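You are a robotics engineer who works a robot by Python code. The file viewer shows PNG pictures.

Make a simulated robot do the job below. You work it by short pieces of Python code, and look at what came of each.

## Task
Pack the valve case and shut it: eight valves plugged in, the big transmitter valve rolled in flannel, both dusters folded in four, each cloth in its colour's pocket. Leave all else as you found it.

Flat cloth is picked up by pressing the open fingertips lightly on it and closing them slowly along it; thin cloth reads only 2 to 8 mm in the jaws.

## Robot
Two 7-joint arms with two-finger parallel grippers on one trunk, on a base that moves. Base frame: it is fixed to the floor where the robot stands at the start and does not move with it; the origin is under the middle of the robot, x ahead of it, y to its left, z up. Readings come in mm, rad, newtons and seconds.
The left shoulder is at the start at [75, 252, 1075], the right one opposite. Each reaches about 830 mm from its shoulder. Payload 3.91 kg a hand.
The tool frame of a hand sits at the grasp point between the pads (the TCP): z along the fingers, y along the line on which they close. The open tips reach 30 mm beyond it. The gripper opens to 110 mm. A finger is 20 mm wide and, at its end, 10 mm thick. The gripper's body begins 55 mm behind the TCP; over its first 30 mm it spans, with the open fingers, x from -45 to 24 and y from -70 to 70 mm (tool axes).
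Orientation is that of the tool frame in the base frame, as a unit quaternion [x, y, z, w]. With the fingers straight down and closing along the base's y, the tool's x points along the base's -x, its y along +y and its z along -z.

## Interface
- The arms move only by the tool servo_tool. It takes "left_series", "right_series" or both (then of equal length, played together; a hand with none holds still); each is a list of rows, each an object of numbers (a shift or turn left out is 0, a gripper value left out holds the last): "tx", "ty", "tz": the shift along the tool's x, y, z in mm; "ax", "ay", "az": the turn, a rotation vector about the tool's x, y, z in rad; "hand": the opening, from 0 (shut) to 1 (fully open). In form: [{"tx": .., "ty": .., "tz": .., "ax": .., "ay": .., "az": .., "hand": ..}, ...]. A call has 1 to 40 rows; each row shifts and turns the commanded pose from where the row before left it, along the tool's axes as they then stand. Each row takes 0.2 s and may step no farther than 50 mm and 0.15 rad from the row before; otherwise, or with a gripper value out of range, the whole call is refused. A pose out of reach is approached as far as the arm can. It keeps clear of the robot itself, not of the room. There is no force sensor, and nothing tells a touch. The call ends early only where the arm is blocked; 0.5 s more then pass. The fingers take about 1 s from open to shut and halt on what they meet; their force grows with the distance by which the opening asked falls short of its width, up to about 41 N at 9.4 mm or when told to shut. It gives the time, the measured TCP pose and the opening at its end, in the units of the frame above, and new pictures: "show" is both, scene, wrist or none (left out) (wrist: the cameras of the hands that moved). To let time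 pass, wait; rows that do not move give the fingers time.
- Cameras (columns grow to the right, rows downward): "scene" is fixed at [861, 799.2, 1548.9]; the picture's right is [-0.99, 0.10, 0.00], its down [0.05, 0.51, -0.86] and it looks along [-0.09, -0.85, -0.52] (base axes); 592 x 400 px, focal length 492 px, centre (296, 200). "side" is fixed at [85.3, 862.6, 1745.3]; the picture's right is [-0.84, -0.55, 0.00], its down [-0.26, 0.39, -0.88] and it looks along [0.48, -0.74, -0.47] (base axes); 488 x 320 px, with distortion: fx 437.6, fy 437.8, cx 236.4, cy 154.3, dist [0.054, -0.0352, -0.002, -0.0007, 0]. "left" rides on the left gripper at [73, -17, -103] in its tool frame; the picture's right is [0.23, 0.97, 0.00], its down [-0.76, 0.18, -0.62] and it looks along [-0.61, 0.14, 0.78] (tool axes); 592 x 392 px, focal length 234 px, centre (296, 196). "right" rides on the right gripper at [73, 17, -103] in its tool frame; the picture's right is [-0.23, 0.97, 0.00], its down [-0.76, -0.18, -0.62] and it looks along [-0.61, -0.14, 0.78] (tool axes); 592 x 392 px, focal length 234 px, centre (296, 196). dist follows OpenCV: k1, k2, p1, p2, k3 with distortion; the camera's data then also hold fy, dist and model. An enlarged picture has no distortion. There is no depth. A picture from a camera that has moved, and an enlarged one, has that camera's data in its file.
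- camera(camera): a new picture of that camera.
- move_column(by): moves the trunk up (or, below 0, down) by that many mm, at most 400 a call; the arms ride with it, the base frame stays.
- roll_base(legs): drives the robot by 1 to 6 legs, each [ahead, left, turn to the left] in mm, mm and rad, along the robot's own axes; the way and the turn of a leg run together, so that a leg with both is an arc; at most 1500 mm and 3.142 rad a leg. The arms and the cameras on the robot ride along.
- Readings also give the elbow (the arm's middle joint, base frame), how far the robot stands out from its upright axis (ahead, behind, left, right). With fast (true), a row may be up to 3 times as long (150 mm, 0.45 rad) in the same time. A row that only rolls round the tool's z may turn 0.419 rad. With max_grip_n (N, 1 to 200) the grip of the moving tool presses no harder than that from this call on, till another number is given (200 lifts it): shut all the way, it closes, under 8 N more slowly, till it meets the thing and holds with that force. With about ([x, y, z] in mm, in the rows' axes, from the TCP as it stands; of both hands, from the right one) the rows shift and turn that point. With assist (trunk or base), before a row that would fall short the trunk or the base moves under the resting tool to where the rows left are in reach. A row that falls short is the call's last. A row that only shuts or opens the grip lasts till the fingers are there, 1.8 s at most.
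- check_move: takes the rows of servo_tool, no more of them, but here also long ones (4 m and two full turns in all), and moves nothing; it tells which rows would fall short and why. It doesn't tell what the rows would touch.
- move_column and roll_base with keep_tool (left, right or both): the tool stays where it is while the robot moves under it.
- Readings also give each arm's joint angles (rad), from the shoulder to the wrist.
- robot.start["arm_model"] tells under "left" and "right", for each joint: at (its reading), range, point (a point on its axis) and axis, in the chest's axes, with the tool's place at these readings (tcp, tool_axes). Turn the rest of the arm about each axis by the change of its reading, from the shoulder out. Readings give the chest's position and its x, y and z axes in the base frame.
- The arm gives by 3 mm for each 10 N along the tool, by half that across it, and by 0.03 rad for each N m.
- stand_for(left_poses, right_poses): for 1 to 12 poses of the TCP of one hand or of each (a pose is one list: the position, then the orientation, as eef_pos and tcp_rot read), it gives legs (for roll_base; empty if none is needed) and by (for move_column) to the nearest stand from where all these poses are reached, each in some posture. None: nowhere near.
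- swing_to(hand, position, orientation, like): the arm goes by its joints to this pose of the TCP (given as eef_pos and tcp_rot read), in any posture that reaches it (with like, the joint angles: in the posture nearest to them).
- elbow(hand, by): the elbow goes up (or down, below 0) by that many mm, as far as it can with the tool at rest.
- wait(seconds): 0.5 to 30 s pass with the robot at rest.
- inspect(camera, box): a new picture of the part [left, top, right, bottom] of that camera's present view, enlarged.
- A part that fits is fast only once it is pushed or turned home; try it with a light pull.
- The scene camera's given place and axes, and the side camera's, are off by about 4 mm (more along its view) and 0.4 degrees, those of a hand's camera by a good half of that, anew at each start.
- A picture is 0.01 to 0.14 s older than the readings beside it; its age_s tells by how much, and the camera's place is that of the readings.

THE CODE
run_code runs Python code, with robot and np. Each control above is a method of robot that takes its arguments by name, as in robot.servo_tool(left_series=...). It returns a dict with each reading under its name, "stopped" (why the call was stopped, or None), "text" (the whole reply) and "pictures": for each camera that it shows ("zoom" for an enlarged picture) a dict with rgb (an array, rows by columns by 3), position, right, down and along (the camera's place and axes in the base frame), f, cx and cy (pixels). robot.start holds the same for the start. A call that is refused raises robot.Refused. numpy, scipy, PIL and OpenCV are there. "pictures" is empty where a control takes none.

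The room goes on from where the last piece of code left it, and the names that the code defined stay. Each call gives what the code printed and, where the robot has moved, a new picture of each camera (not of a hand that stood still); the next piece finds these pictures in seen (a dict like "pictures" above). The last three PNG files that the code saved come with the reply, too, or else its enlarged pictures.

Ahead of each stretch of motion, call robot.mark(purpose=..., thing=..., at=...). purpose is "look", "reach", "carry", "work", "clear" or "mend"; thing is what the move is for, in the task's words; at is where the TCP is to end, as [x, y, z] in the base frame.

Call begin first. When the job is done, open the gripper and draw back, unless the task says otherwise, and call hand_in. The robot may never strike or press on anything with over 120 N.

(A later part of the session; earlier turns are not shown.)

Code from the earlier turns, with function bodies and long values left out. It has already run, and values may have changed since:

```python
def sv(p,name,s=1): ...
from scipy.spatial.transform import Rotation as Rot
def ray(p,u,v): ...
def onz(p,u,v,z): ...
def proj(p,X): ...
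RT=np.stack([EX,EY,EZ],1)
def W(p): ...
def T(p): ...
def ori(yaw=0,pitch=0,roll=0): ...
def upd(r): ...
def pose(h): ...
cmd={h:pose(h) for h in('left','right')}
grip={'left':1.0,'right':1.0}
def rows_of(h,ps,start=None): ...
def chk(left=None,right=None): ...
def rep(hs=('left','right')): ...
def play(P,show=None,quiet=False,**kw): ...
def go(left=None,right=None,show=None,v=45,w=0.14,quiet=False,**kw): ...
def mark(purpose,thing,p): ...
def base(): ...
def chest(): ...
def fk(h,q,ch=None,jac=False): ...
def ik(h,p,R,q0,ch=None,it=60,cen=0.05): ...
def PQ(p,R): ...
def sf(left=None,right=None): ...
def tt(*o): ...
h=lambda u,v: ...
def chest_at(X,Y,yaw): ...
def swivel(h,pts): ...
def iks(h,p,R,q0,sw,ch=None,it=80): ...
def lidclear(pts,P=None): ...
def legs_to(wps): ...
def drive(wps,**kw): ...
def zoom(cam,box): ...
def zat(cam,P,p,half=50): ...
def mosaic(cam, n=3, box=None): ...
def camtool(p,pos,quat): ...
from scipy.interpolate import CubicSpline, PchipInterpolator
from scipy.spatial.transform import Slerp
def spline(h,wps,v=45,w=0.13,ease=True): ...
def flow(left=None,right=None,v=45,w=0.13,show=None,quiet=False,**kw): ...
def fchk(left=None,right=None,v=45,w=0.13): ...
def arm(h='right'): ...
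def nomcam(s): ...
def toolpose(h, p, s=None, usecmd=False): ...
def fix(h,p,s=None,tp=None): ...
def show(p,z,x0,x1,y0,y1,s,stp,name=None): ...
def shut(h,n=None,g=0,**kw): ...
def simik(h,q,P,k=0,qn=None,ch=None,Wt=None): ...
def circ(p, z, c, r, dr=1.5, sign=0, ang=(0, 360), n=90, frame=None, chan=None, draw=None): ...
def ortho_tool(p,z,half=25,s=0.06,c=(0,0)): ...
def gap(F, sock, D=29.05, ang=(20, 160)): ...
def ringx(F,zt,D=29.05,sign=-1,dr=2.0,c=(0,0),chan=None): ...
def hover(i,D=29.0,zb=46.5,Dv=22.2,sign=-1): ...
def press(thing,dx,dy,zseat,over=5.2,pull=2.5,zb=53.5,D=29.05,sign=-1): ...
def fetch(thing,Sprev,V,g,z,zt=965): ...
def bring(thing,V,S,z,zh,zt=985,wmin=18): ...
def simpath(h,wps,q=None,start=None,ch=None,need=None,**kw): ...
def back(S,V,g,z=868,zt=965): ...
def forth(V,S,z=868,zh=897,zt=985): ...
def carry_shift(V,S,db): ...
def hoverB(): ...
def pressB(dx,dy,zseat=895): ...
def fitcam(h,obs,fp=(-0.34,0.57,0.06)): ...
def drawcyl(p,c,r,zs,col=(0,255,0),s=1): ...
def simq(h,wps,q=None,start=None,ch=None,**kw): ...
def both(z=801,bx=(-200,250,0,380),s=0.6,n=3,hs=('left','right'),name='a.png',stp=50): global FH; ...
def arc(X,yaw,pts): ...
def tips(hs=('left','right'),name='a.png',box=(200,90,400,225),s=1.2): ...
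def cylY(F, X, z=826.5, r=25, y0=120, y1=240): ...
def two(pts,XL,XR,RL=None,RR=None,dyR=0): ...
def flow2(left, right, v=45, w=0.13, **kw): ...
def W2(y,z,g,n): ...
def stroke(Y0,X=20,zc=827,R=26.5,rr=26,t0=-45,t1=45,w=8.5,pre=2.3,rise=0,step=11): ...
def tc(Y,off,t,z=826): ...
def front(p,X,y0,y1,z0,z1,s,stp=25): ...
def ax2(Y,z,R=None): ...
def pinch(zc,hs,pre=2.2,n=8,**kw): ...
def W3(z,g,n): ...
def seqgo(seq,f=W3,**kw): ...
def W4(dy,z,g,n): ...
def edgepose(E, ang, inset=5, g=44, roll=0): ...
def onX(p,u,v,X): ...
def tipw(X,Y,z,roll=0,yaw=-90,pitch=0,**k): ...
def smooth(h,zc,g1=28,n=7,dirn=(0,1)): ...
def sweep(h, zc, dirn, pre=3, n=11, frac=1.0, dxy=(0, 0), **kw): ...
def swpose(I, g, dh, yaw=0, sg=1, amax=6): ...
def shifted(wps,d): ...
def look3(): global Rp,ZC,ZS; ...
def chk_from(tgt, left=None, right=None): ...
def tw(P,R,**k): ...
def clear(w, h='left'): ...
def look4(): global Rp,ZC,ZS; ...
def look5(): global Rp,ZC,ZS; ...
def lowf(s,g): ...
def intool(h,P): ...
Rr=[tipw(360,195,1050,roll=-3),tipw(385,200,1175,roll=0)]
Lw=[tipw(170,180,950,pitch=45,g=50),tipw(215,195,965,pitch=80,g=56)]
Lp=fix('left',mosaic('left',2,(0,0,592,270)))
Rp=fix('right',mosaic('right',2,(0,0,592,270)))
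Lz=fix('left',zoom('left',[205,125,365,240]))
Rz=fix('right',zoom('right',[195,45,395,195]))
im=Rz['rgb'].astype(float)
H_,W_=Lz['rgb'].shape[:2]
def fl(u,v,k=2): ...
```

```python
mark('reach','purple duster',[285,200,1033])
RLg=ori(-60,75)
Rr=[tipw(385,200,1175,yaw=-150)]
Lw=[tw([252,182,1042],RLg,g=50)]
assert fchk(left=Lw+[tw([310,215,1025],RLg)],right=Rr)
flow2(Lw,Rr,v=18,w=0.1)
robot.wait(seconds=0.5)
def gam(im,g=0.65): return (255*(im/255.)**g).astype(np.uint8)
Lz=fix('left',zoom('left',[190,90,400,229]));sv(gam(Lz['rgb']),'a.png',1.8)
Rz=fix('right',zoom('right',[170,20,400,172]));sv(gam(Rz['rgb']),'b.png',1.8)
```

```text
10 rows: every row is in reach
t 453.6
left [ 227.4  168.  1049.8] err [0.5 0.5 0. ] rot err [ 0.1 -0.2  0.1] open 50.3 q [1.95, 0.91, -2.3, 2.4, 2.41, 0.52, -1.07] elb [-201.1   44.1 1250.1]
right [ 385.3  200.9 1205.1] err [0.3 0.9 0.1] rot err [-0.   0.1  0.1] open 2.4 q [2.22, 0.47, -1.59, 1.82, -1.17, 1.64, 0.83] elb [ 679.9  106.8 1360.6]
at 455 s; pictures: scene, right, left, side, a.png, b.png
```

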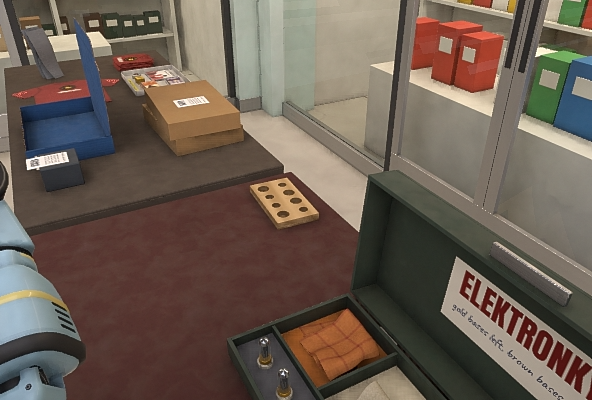

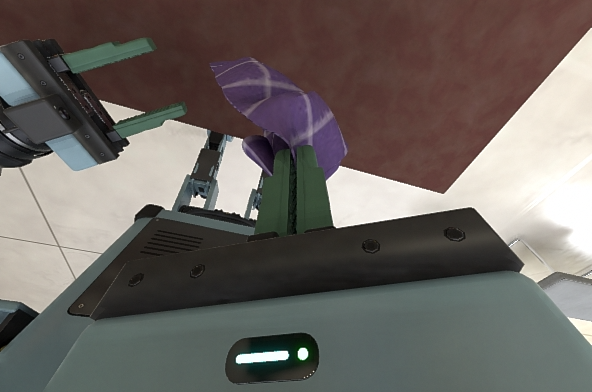

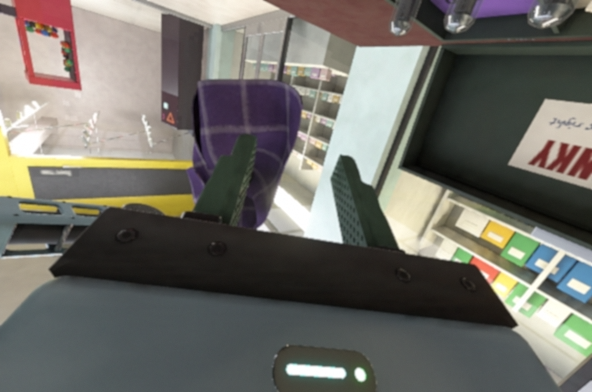

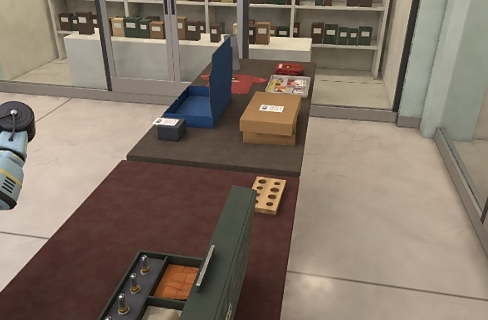

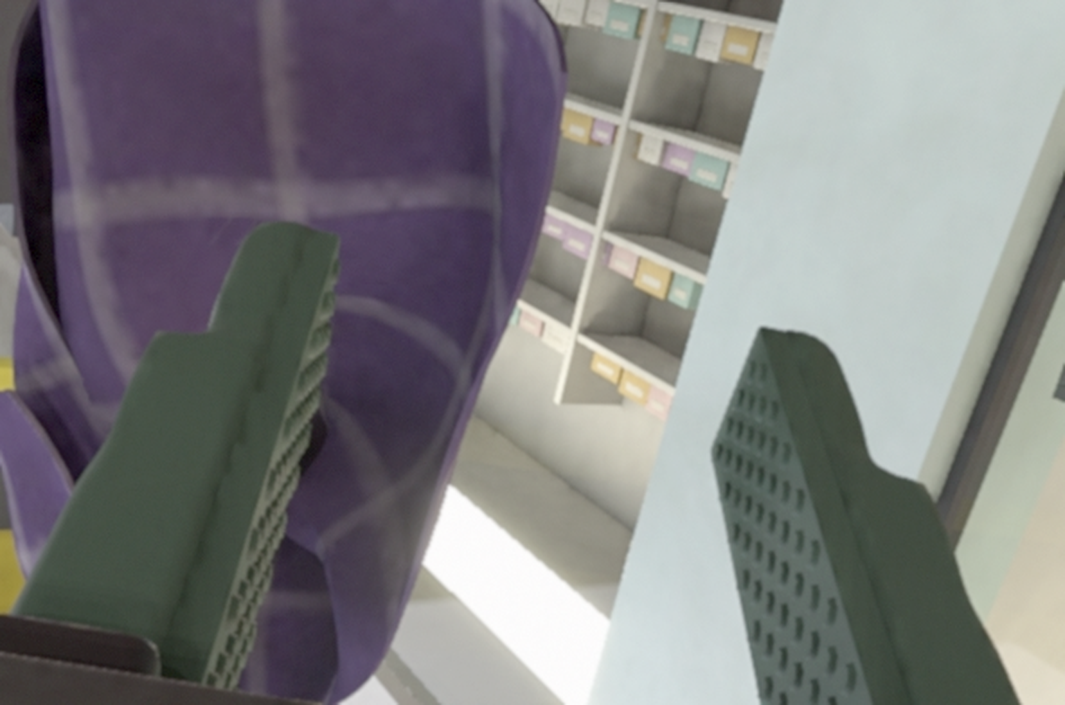

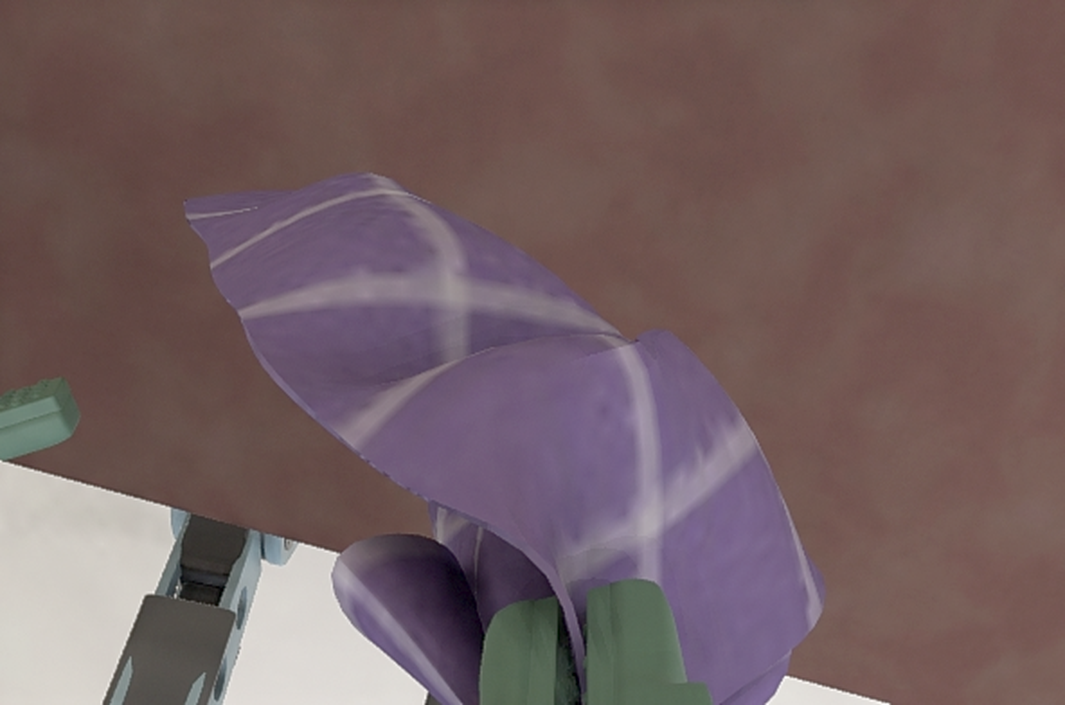

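```python
Lz=fix('left',zoom('left',[180,65,380,197]));sv(gam(Lz['rgb'],0.55),'a.png',2)
Rz=fix('right',zoom('right',[195,45,300,115]));sv(gam(Rz['rgb']),'b.png',1.8)
for P_ in[(289,201,1011),(292,205,1030),(320,215,1040)]:
    print(proj(Lz,W(np.array(P_,float))[None])*2,proj(Rz,W(np.array(P_,float))[None])*1.8)
```

```text
[[708.6 226.8]] [[209.4 201.5]]
[[687.9 378.2]] [[192.6 203.2]]
[[628.7 408.6]] [[456.2 206.8]]
at 455 s; pictures: a.png, b.png
```

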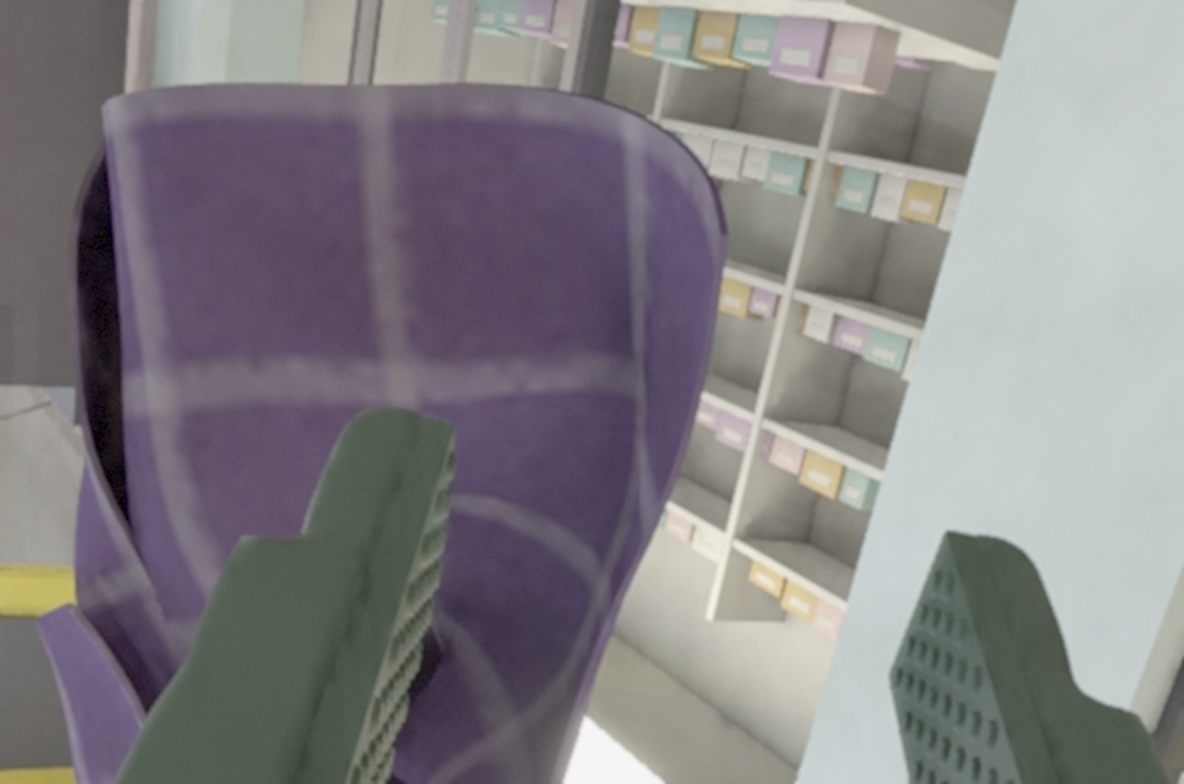

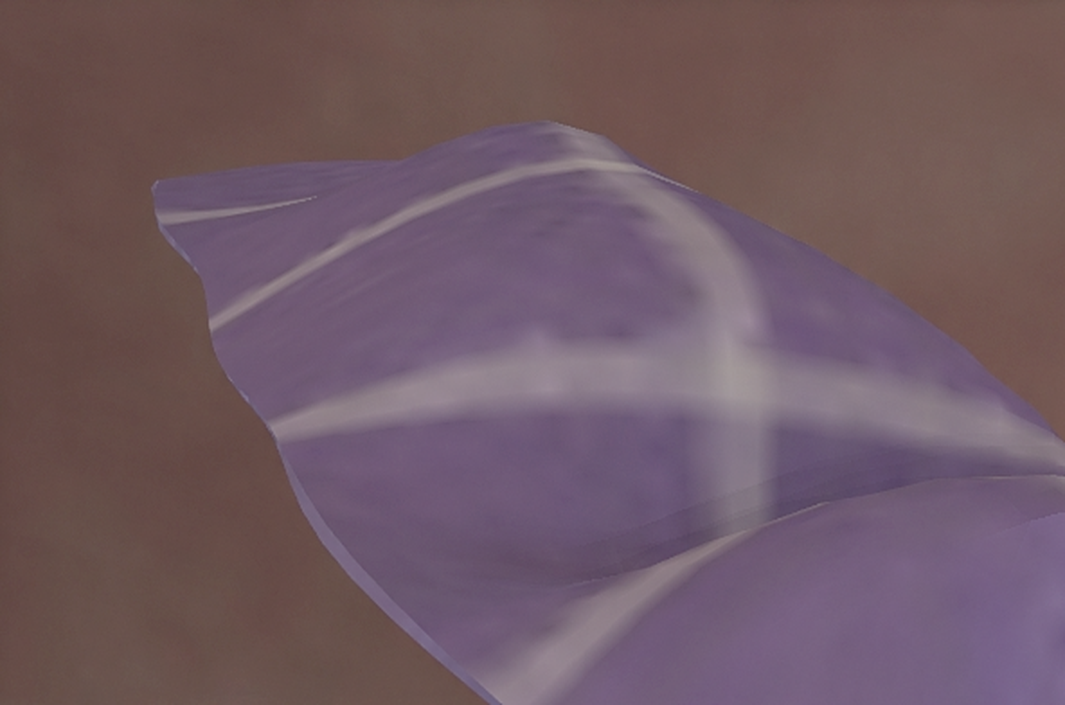

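```python
for a,b_ in[((725,235),(155,185)),((690,440),(158,220)),((665,505),(158,220)),((640,560),(158,220)),((590,690),(211,327)),((570,760),(211,327)),((635,112),(400,160))]:
    X,e=tt((Lz,a[0]/2,a[1]/2),(Rz,b_[0]/1.8,b_[1]/1.8));print(X,e,intool('left',X))
```

```text
[ 283.5  200.5 1011.3] [0.6, 0.6] [20.7  0.  42.5]
[ 290.2  205.1 1037.7] [0.9, 0.9] [-6.9  0.6 43.6]
[ 293.4  206.9 1047.7] [0.1, 0.1] [-17.5   0.5  44.6]
[ 296.4  208.3 1056.9] [1.2, 1.2] [-27.3   0.2  45.5]
[ 307.   209.2 1081.6] [0.8, 0.8] [-53.6  -4.3  48.4]
[ 311.   212.3 1096. ] [0.4, 0.4] [-68.8  -3.7  49.7]
[309.  204.9 999.3] [4.6, 4.6] [26.1 -9.  69.1]
at 455 s; pictures: none, as the robot has not moved
```

```python
p,R=cmd['left']
flow(left=[dict(p=p+R@[0,-1,35],g=40,v=18),dict(p=p+R@[0,-2,62],g=30,v=10)])
Lz=fix('left',zoom('left',[200,60,400,192]));sv(gam(Lz['rgb'],0.6),'a.png',1.5)
play({'left':[(cmd['left'][0],cmd['left'][1],g/110) for g in(20,10,0,0,0,0)]})
Lz=fix('left',zoom('left',[200,60,400,192]));sv(gam(Lz['rgb'],0.6),'b.png',1.5)
Rz=fix('right',zoom('right',[170,20,400,172]));sv(gam(Rz['rgb']),'c.png',1.5)
```

```text
t 456.7
left [ 278.9  196.3 1035.4] err [-0.9  0.6  1.7] rot err [ 0.  -0.1 -0.1] open 30.3 q [1.89, 0.7, -2.23, 2.26, 2.48, 0.59, -1.05] elb [-145.5   93.7 1243.6]
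t 458.7
left [ 278.9  196.4 1035.5] err [-0.9  0.7  1.8] rot err [ 0.  -0.2 -0. ] open 2.1 q [1.89, 0.7, -2.23, 2.26, 2.48, 0.59, -1.05] elb [-146.3   95.8 1241.2]
at 459 s; pictures: scene, left, side, a.png, b.png, c.png
```

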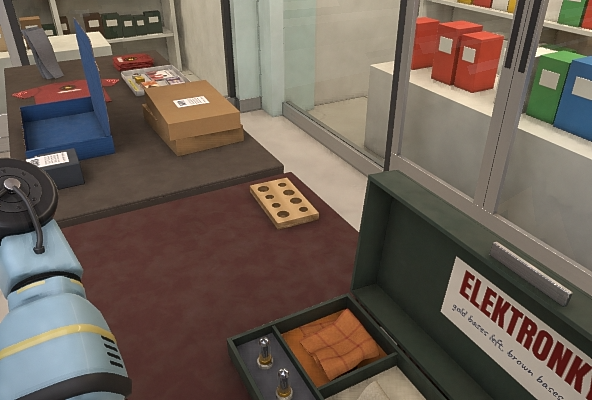

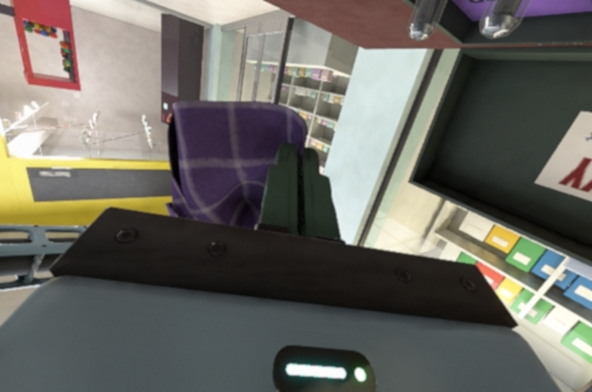

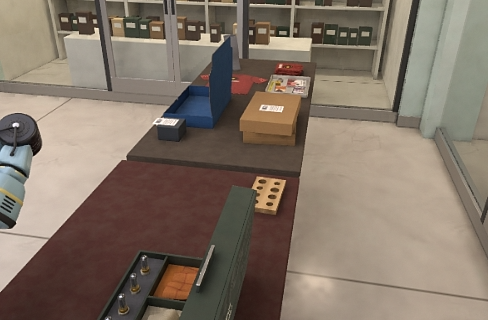

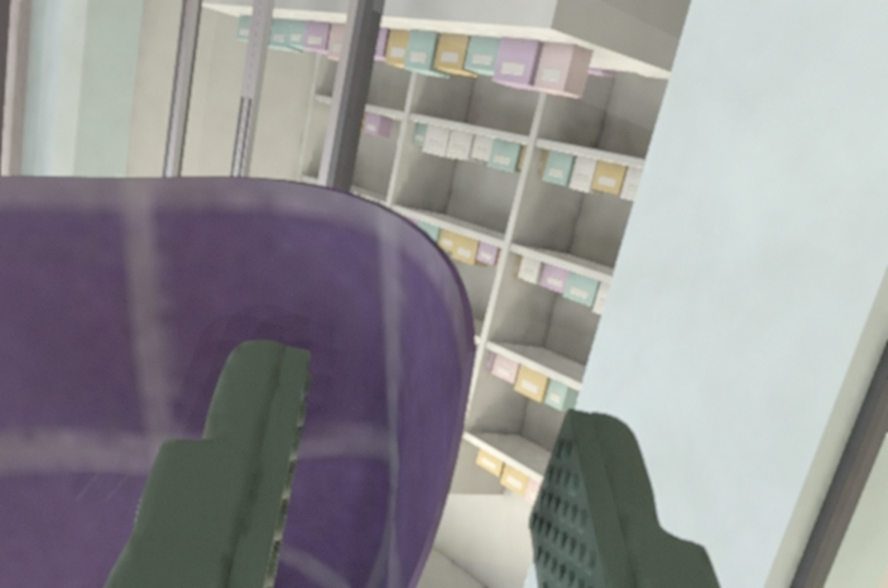

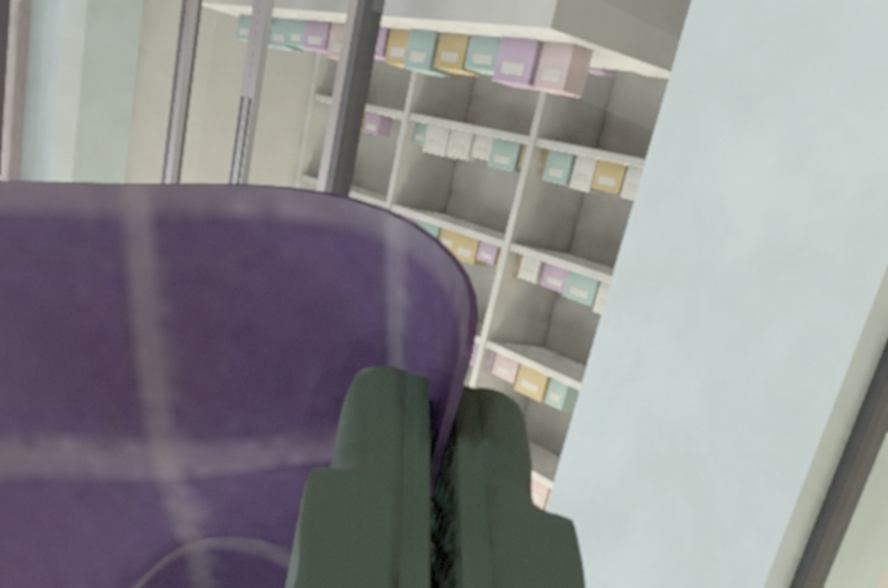

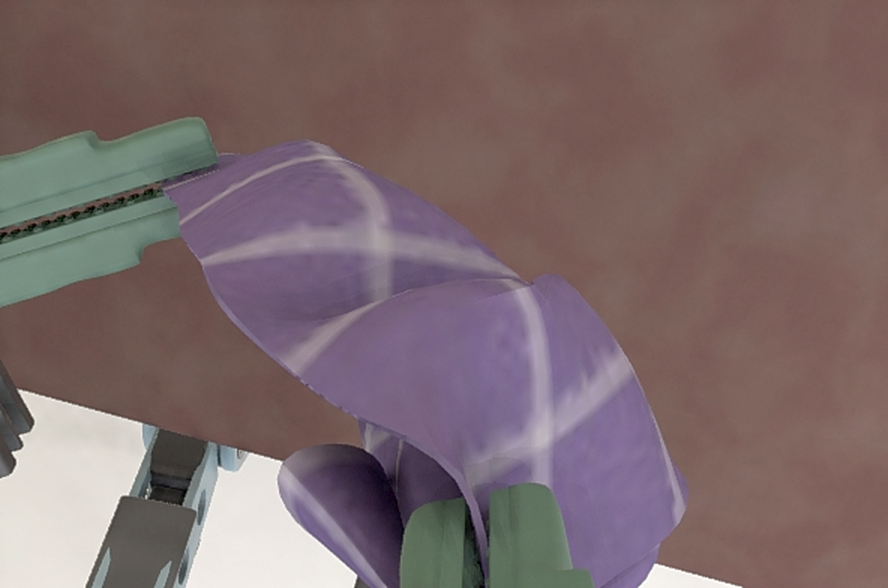

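```python
mark('mend','purple duster',[410,200,1035])
Lw=[tw([270,205,1065],ori(-70,55)),tw([262,200,1120],ori(-82,28)),tw([300,200,1178],ori(-90,0))]
Rr=[tipw(405,200,1155,yaw=-130,pitch=-8),tipw(425,200,1100,yaw=-105,pitch=-32),tipw(380,200,1025,yaw=-90,pitch=-66)]
A=spline('left',Lw,16,0.1);B=spline('right',Rr,16,0.1)
def sync2(A,B):
    n=max(len(A),len(B));out=[]
    for h,P in(('left',A),('right',B)):
        Q=[(cmd[h][0],cmd[h][1],grip[h])]+P;s=np.linspace(0,1,len(Q));u=np.linspace(0,1,n+1)[1:]
        sl=Slerp(s,Rot.from_matrix(np.array([q[1] for q in Q])));f=PchipInterpolator(s,np.array([q[0] for q in Q]))
        out.append([(f(x),sl(x).as_matrix(),float(np.interp(x,s,[q[2] for q in Q]))) for x in u])
    return out
A,B=sync2(A,B)
tipd=lambda a,b: np.linalg.norm(a[0]+30*a[1][:,2]-b[0]-30*b[1][:,2])
print([round(tipd(a,b)) for a,b in zip(A,B)])
def chk2(A,B):
    t=robot.check_move(left_series=rows_of('left',A),right_series=rows_of('right',B))['text'];print(len(A),t);return t.startswith('every')
if chk2(A,B) and max(tipd(a,b) for a,b in zip(A,B))<180:
    play({'left':A,'right':B})
    Lp=fix('left',mosaic('left',2,(0,0,592,270)));sv(gam(Lp['rgb'],0.8),'a.png',1)
    Rp=fix('right',mosaic('right',2,(0,0,592,270)));sv(gam(Rp['rgb'],0.8),'b.png',1)
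```

```text
[168, 167, 166, 165, 163, 160, 158, 159, 160, 162, 163, 164, 163, 161, 161, 163, 169, 173]
18 every row is in reach
t 462.8
left [ 298.7  199.4 1208.4] err [-1.3 -0.6  0.4] rot err [ 0.2 -0.   0.1] open 2.1 q [2.58, 0.16, -2.01, 1.65, 2.34, -1.31, -0.36] elb [  28.2   66.5 1457.9]
right [ 407.7  200.2 1037.1] err [ 0.3  0.2 -0.1] rot err [0.  0.3 0.2] open 2.4 q [1.28, 1.0, -1.31, 2.0, -0.93, 0.68, -1.11] elb [ 816.3    7.4 1140.7]
at 463 s; pictures: scene, right, left, side, a.png, b.png
```

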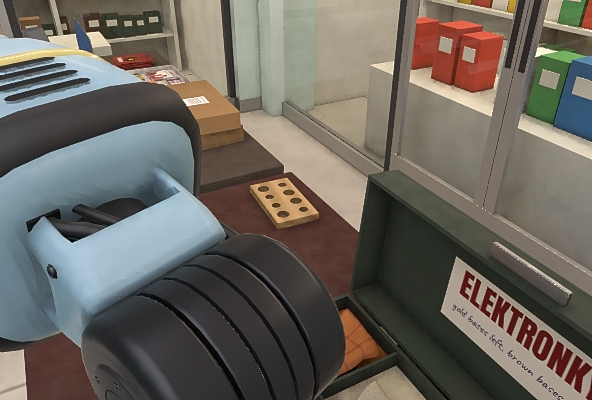

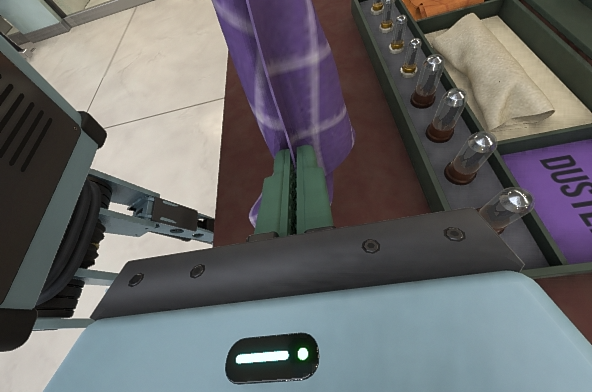

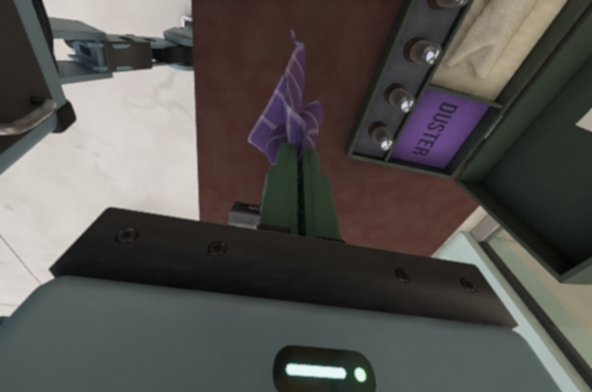

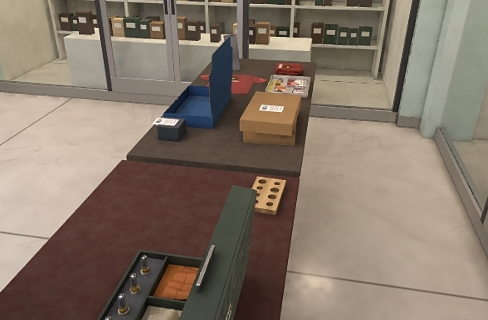

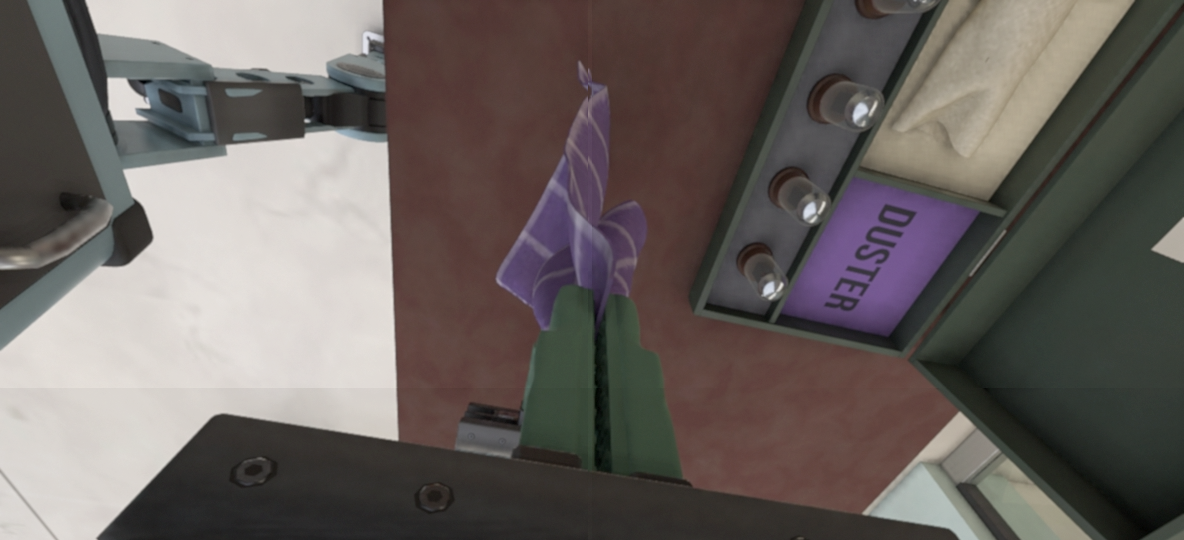

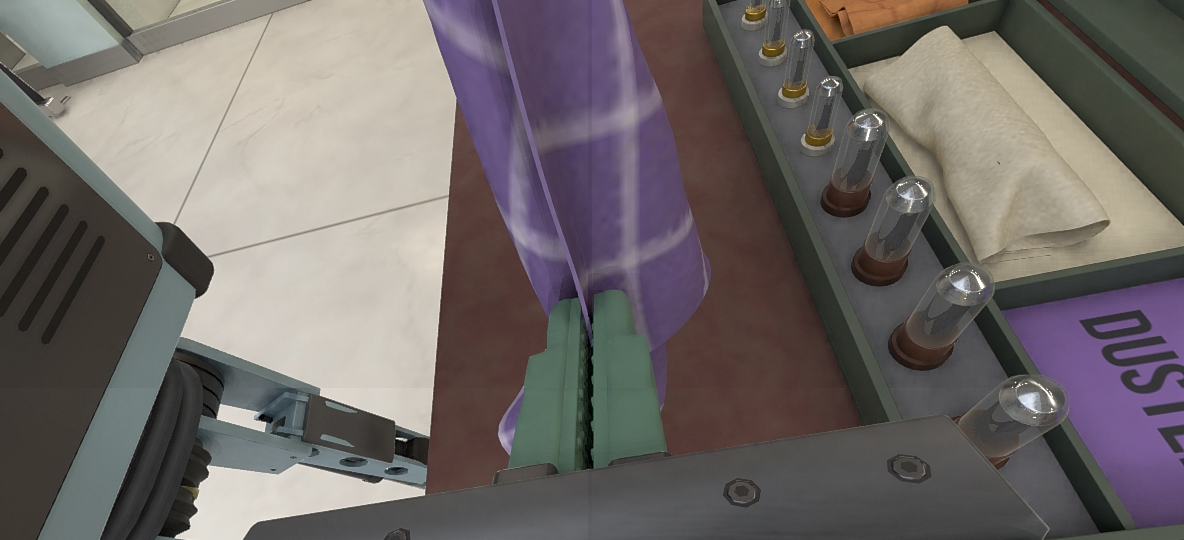

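```python
print(T([861,799.2,1548.9]))
play({'right':[(cmd['right'][0],cmd['right'][1],g/110) for g in(15,35,55,60,60,60,60,60)]})
Lp=fix('left',mosaic('left',3,(150,0,450,220)));sv(gam(Lp['rgb'],0.8),'a.png',1.2)
Rp=fix('right',mosaic('right',2,(0,0,592,270)));sv(gam(Rp['rgb'],0.8),'b.png',1)
```

```text
[ 428.   166.  1548.9]
t 465.6
right [ 408.   200.  1037.1] err [ 0.6  0.  -0.1] rot err [-0.   0.1  0.3] open 60.3 q [1.28, 1.0, -1.31, 2.0, -0.94, 0.68, -1.11] elb [ 816.3    7.4 1140.7]
at 469 s; pictures: scene, right, side, a.png, b.png
```

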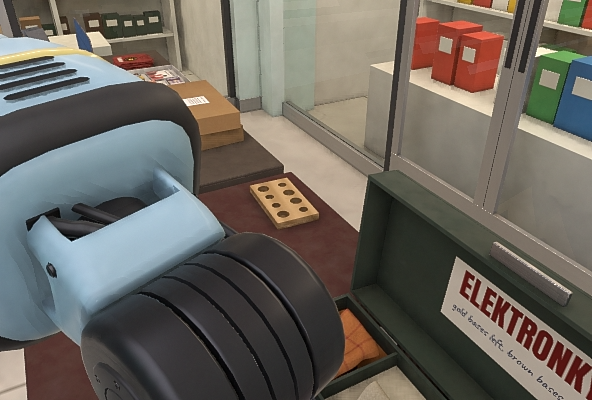

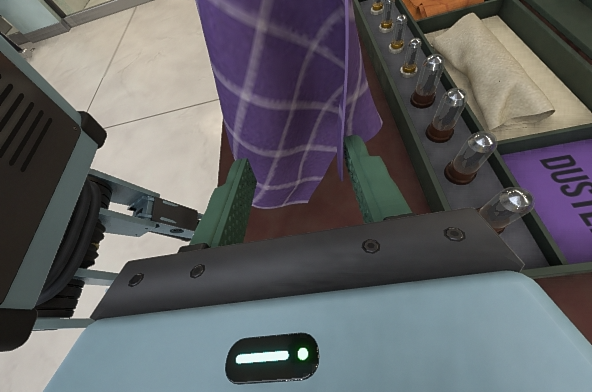

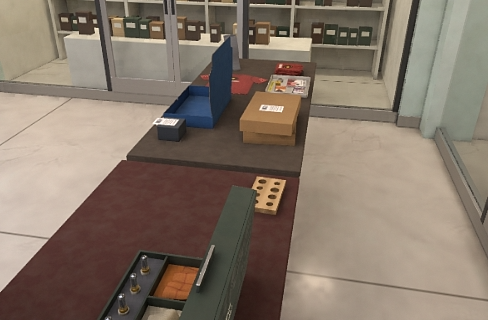

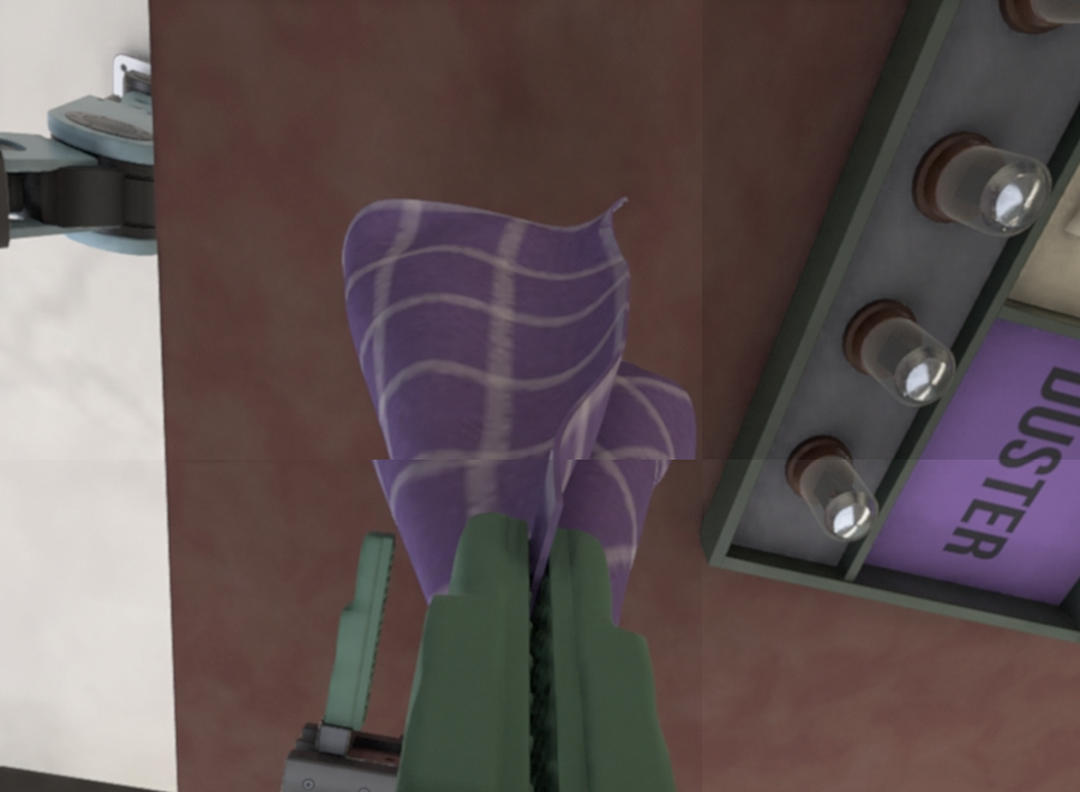

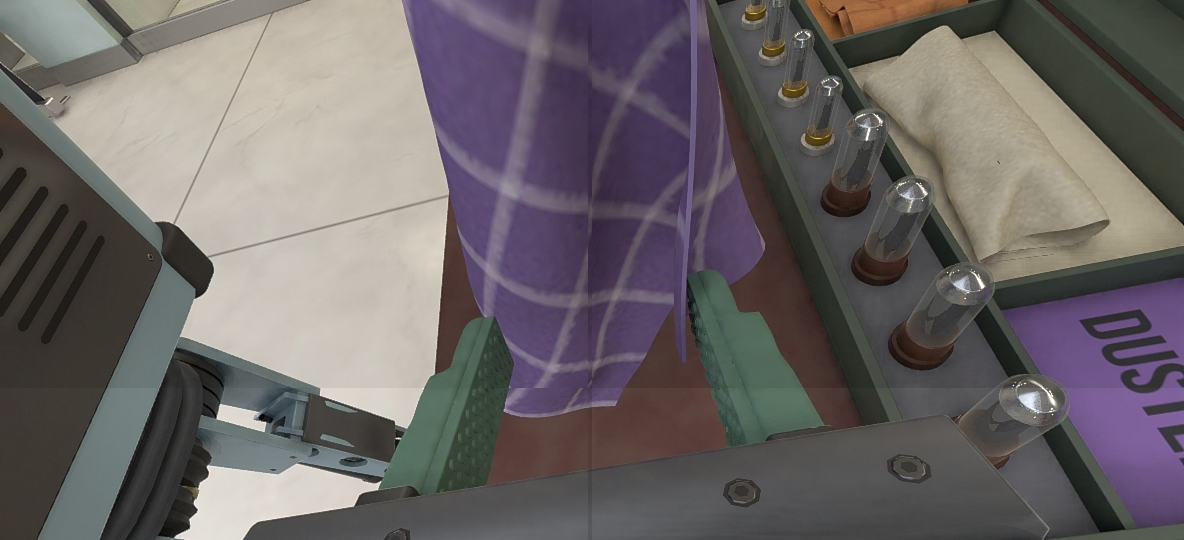

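```python
RA=fix('right',zoom('right',[240,60,420,200]));sv(gam(RA['rgb'],0.8),'a.png',1.8)
mark('reach','purple duster',[400,228,1025])
p,R=cmd['right']
flow(right=[dict(p=p+[4,34,-8],g=60)],v=12)
RB=fix('right',zoom('right',[190,60,370,200]));sv(gam(RB['rgb'],0.8),'b.png',1.8)
Lz=fix('left',zoom('left',[230,40,380,200]));sv(gam(Lz['rgb'],0.8),'c.png',1.8)
```

```text
t 469.9
right [ 412.8  234.6 1027.7] err [ 1.4  0.6 -1.5] rot err [-0.   0.1  0.3] open 60.3 q [1.29, 0.94, -1.31, 1.86, -0.88, 0.74, -1.2] elb [ 804.7   20.5 1135.5]
at 471 s; pictures: scene, right, side, a.png, b.png, c.png
```

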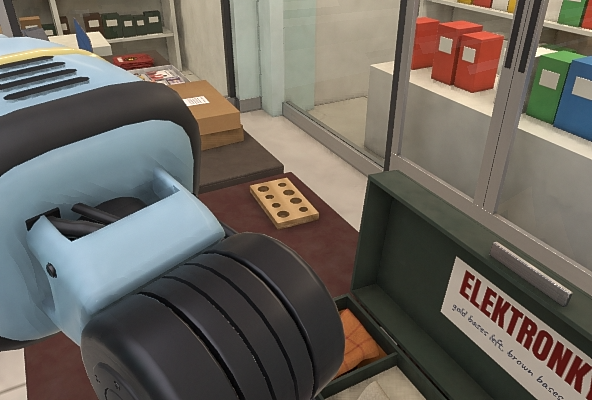

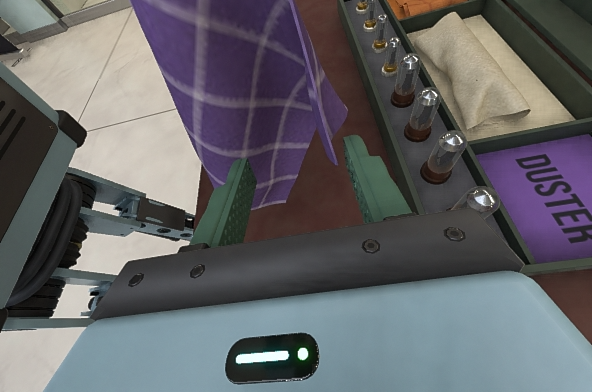

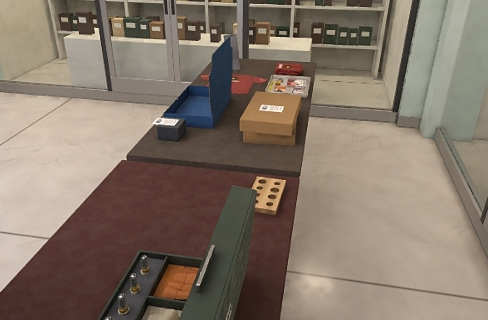

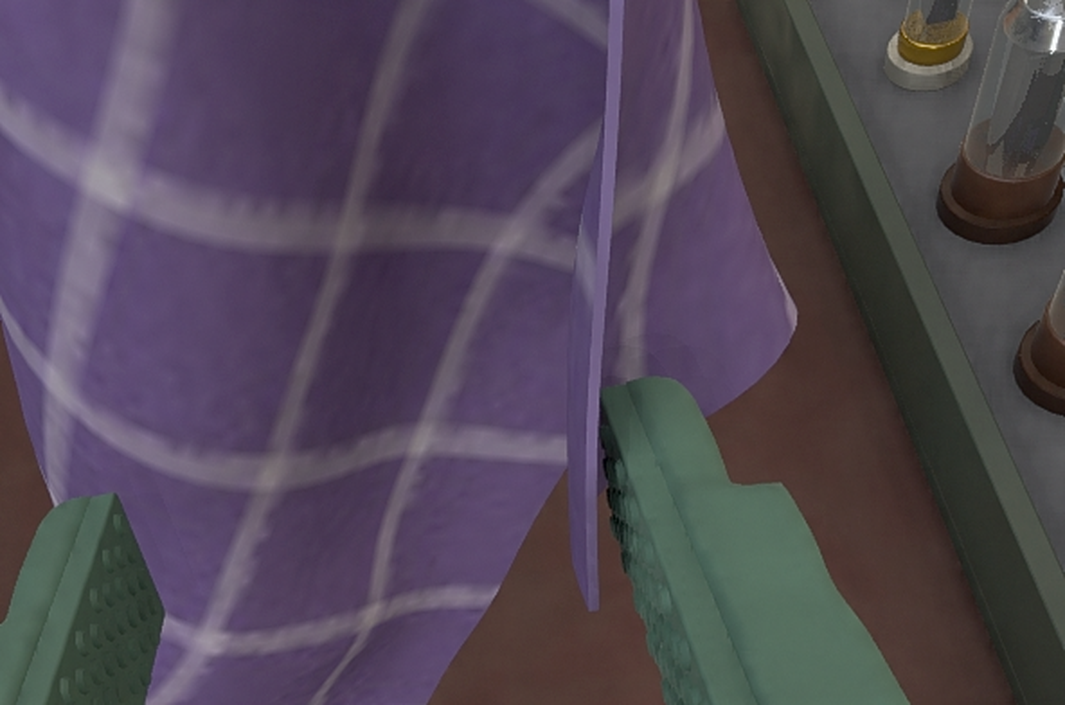

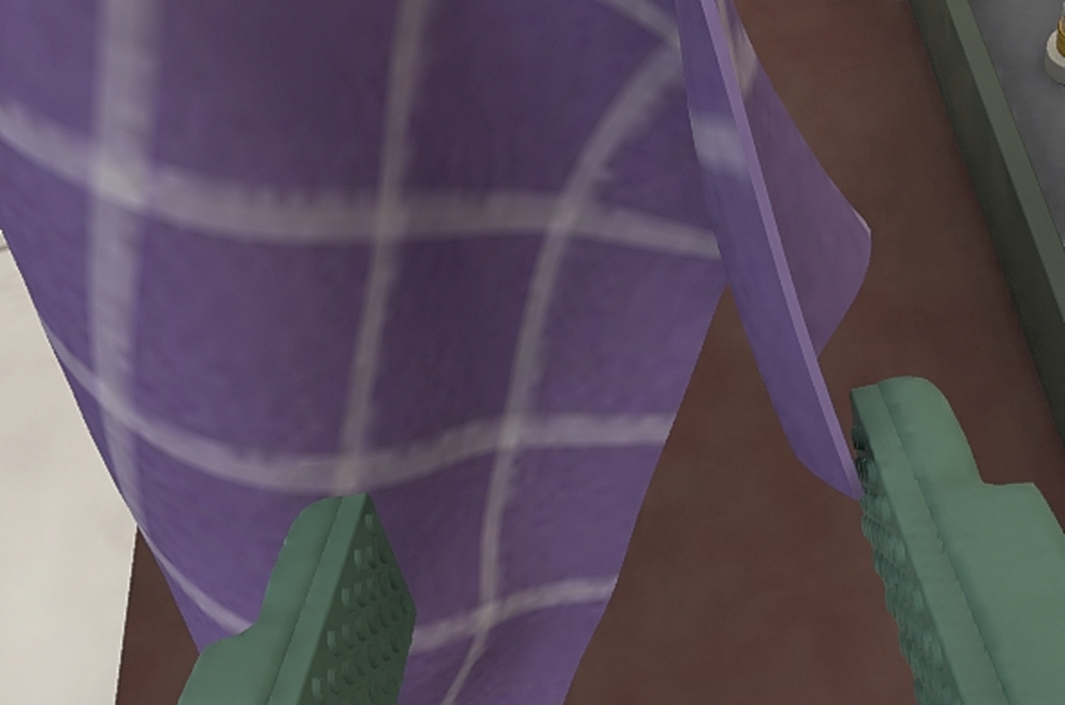

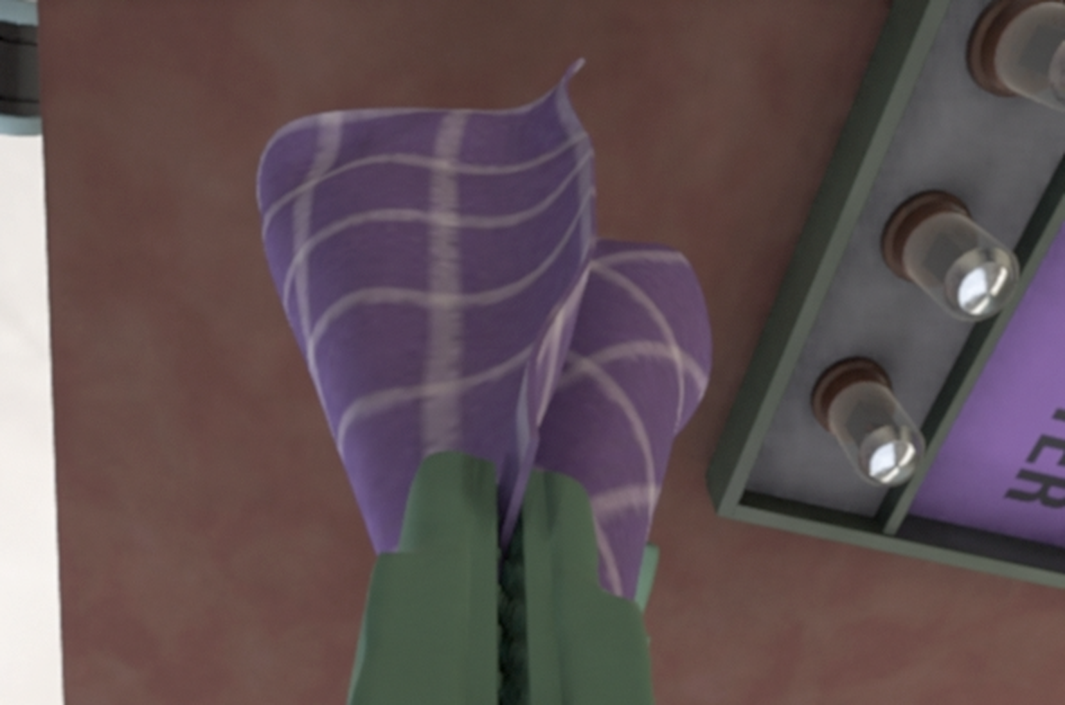

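```python
def rayt(h,pic,u,v):
    o,d=ray(pic,u,v);p,R=pose(h);return R.T@(T(o)-p)-[0,0,30],R.T@(RT.T@d)
def at(h,pic,u,v,ax,val):
    o,d=rayt(h,pic,u,v);return (o+d*(val-o[ax])/d[ax]).round(1)
pl,Rl=pose('left');GL=pl+Rl@[0,0,12];pr,Rr_=pose('right')
for z in(-20,-10,0,10,20,30):
    a=at('right',RB,858/1.8,497/1.8,2,z);b_=at('right',RB,735/1.8,140/1.8,2,z)
    print(z,a,b_,np.linalg.norm(a-b_).round(1),np.linalg.norm(pr+Rr_@(a+[0,0,30])-GL).round(0))
RB2=fix('right',zoom('right',[300,110,380,190]));sv(gam(RB2['rgb'],0.7),'a.png',1.6)
```

```text
-20 [  7.4  27.5 -20. ] [ 46.1  20.4 -20. ] 39.3 204.0
-10 [  1.4  28.5 -10. ] [ 43.5  20.8 -10. ] 42.8 209.0
0 [-4.6 29.5  0. ] [41.  21.2  0. ] 46.3 215.0
10 [-10.6  30.5  10. ] [38.4 21.6 10. ] 49.8 221.0
20 [-16.6  31.6  20. ] [35.8 22.  20. ] 53.3 227.0
30 [-22.7  32.6  30. ] [33.2 22.4 30. ] 56.8 234.0
at 471 s; pictures: a.png
```

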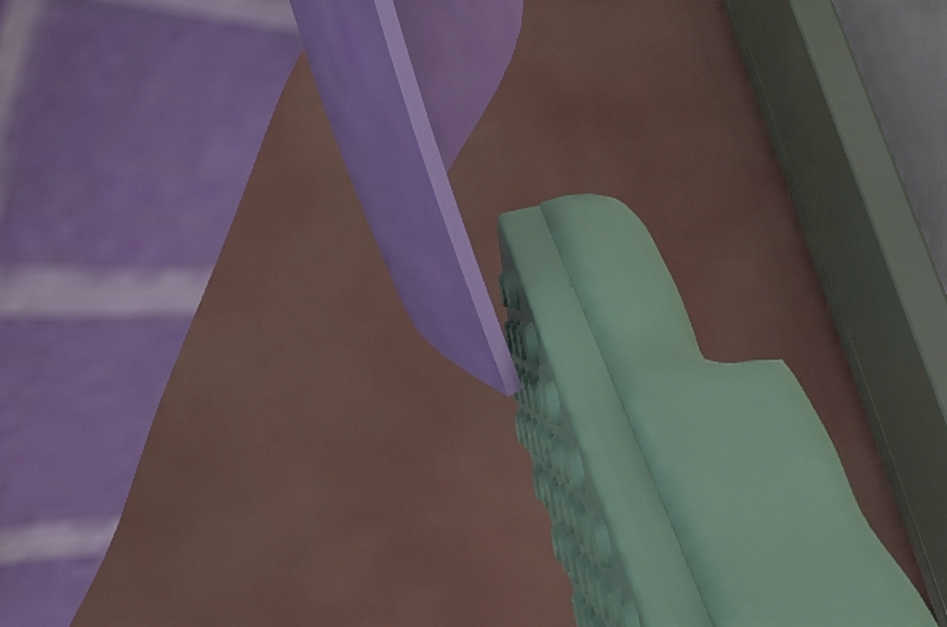

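```python
p,R=cmd['right']
flow(right=[dict(p=p+R@[24,14,0])],v=10)
RC=fix('right',zoom('right',[250,90,410,230]));sv(gam(RC['rgb'],0.7),'a.png',1.8)
```

```text
t 472.3
right [ 401.8  248.8 1051. ] err [ 0.2  0.8 -0.1] rot err [0.  0.1 0.1] open 60.3 q [1.35, 0.9, -1.3, 1.83, -0.88, 0.77, -1.13] elb [ 796.6   36.5 1141.3]
at 473 s; pictures: scene, right, side, a.png
```

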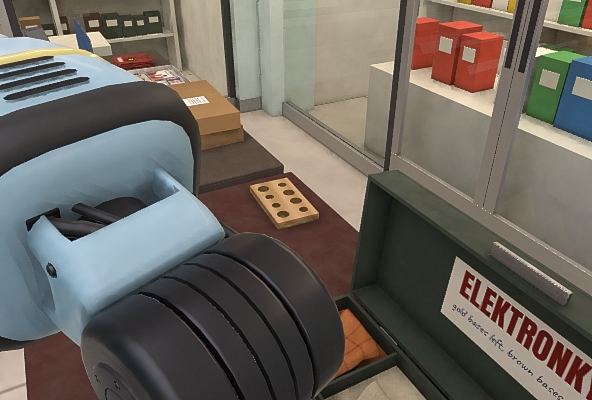

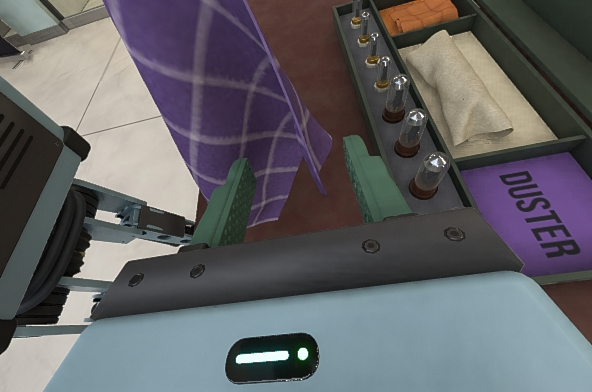

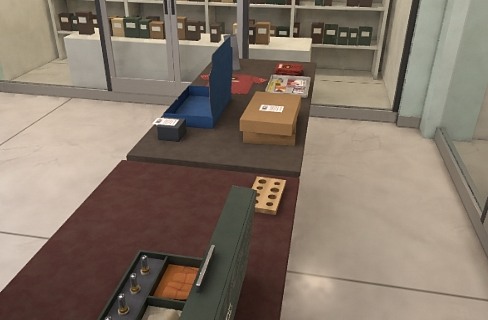

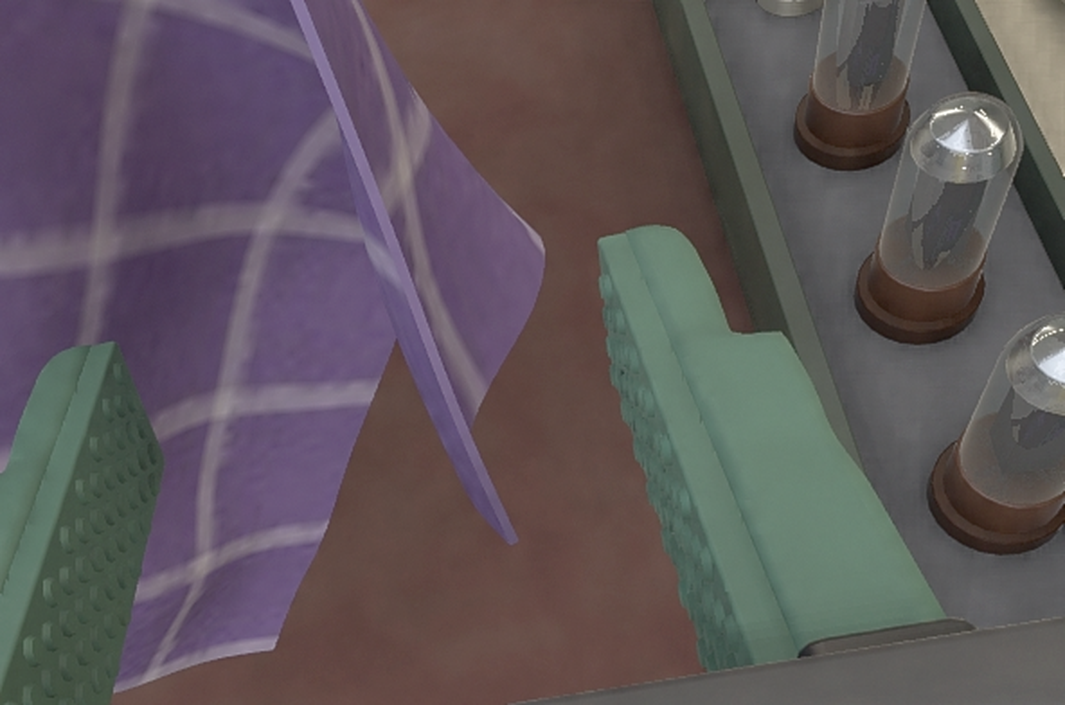

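```python
for a,b_ in[((858,497),(514,543)),((735,143),(398,282))]:
    X,e=tt((RB,a[0]/1.8,a[1]/1.8),(RC,b_[0]/1.8,b_[1]/1.8));print(X,e,intool('right',X))
for a,b_ in[((510,432),(228,405)),((562,215),(268,225)),((388,222),(100,240)),((487,612),(203,568))]:
    X,e=tt((RB,a[0]/1.8,a[1]/1.8),(RC,b_[0]/1.8,b_[1]/1.8));print('drape',X,e,intool('right',X))
```

```text
[ 397.6  262.8 1025.9] [0.3, 0.3] [-21.2  14.1 -15.9]
[ 384.1  255.7 1064.4] [0.8, 0.8] [ 19.4   7.  -19.2]
drape [321.9 207.3 962.5] [0.6, 0.6] [-48.6 -41.5  78.9]
drape [ 314.1  228.4 1003.3] [0.3, 0.3] [ -8.1 -20.3  69.5]
drape [ 323.1  202.7 1017.4] [0.3, 0.3] [  1.2 -45.9  55.6]
drape [348.2 194.4 941.3] [0.0, 0.0] [-78.6 -54.4  63.5]
at 473 s; pictures: none, as the robot has not moved
```

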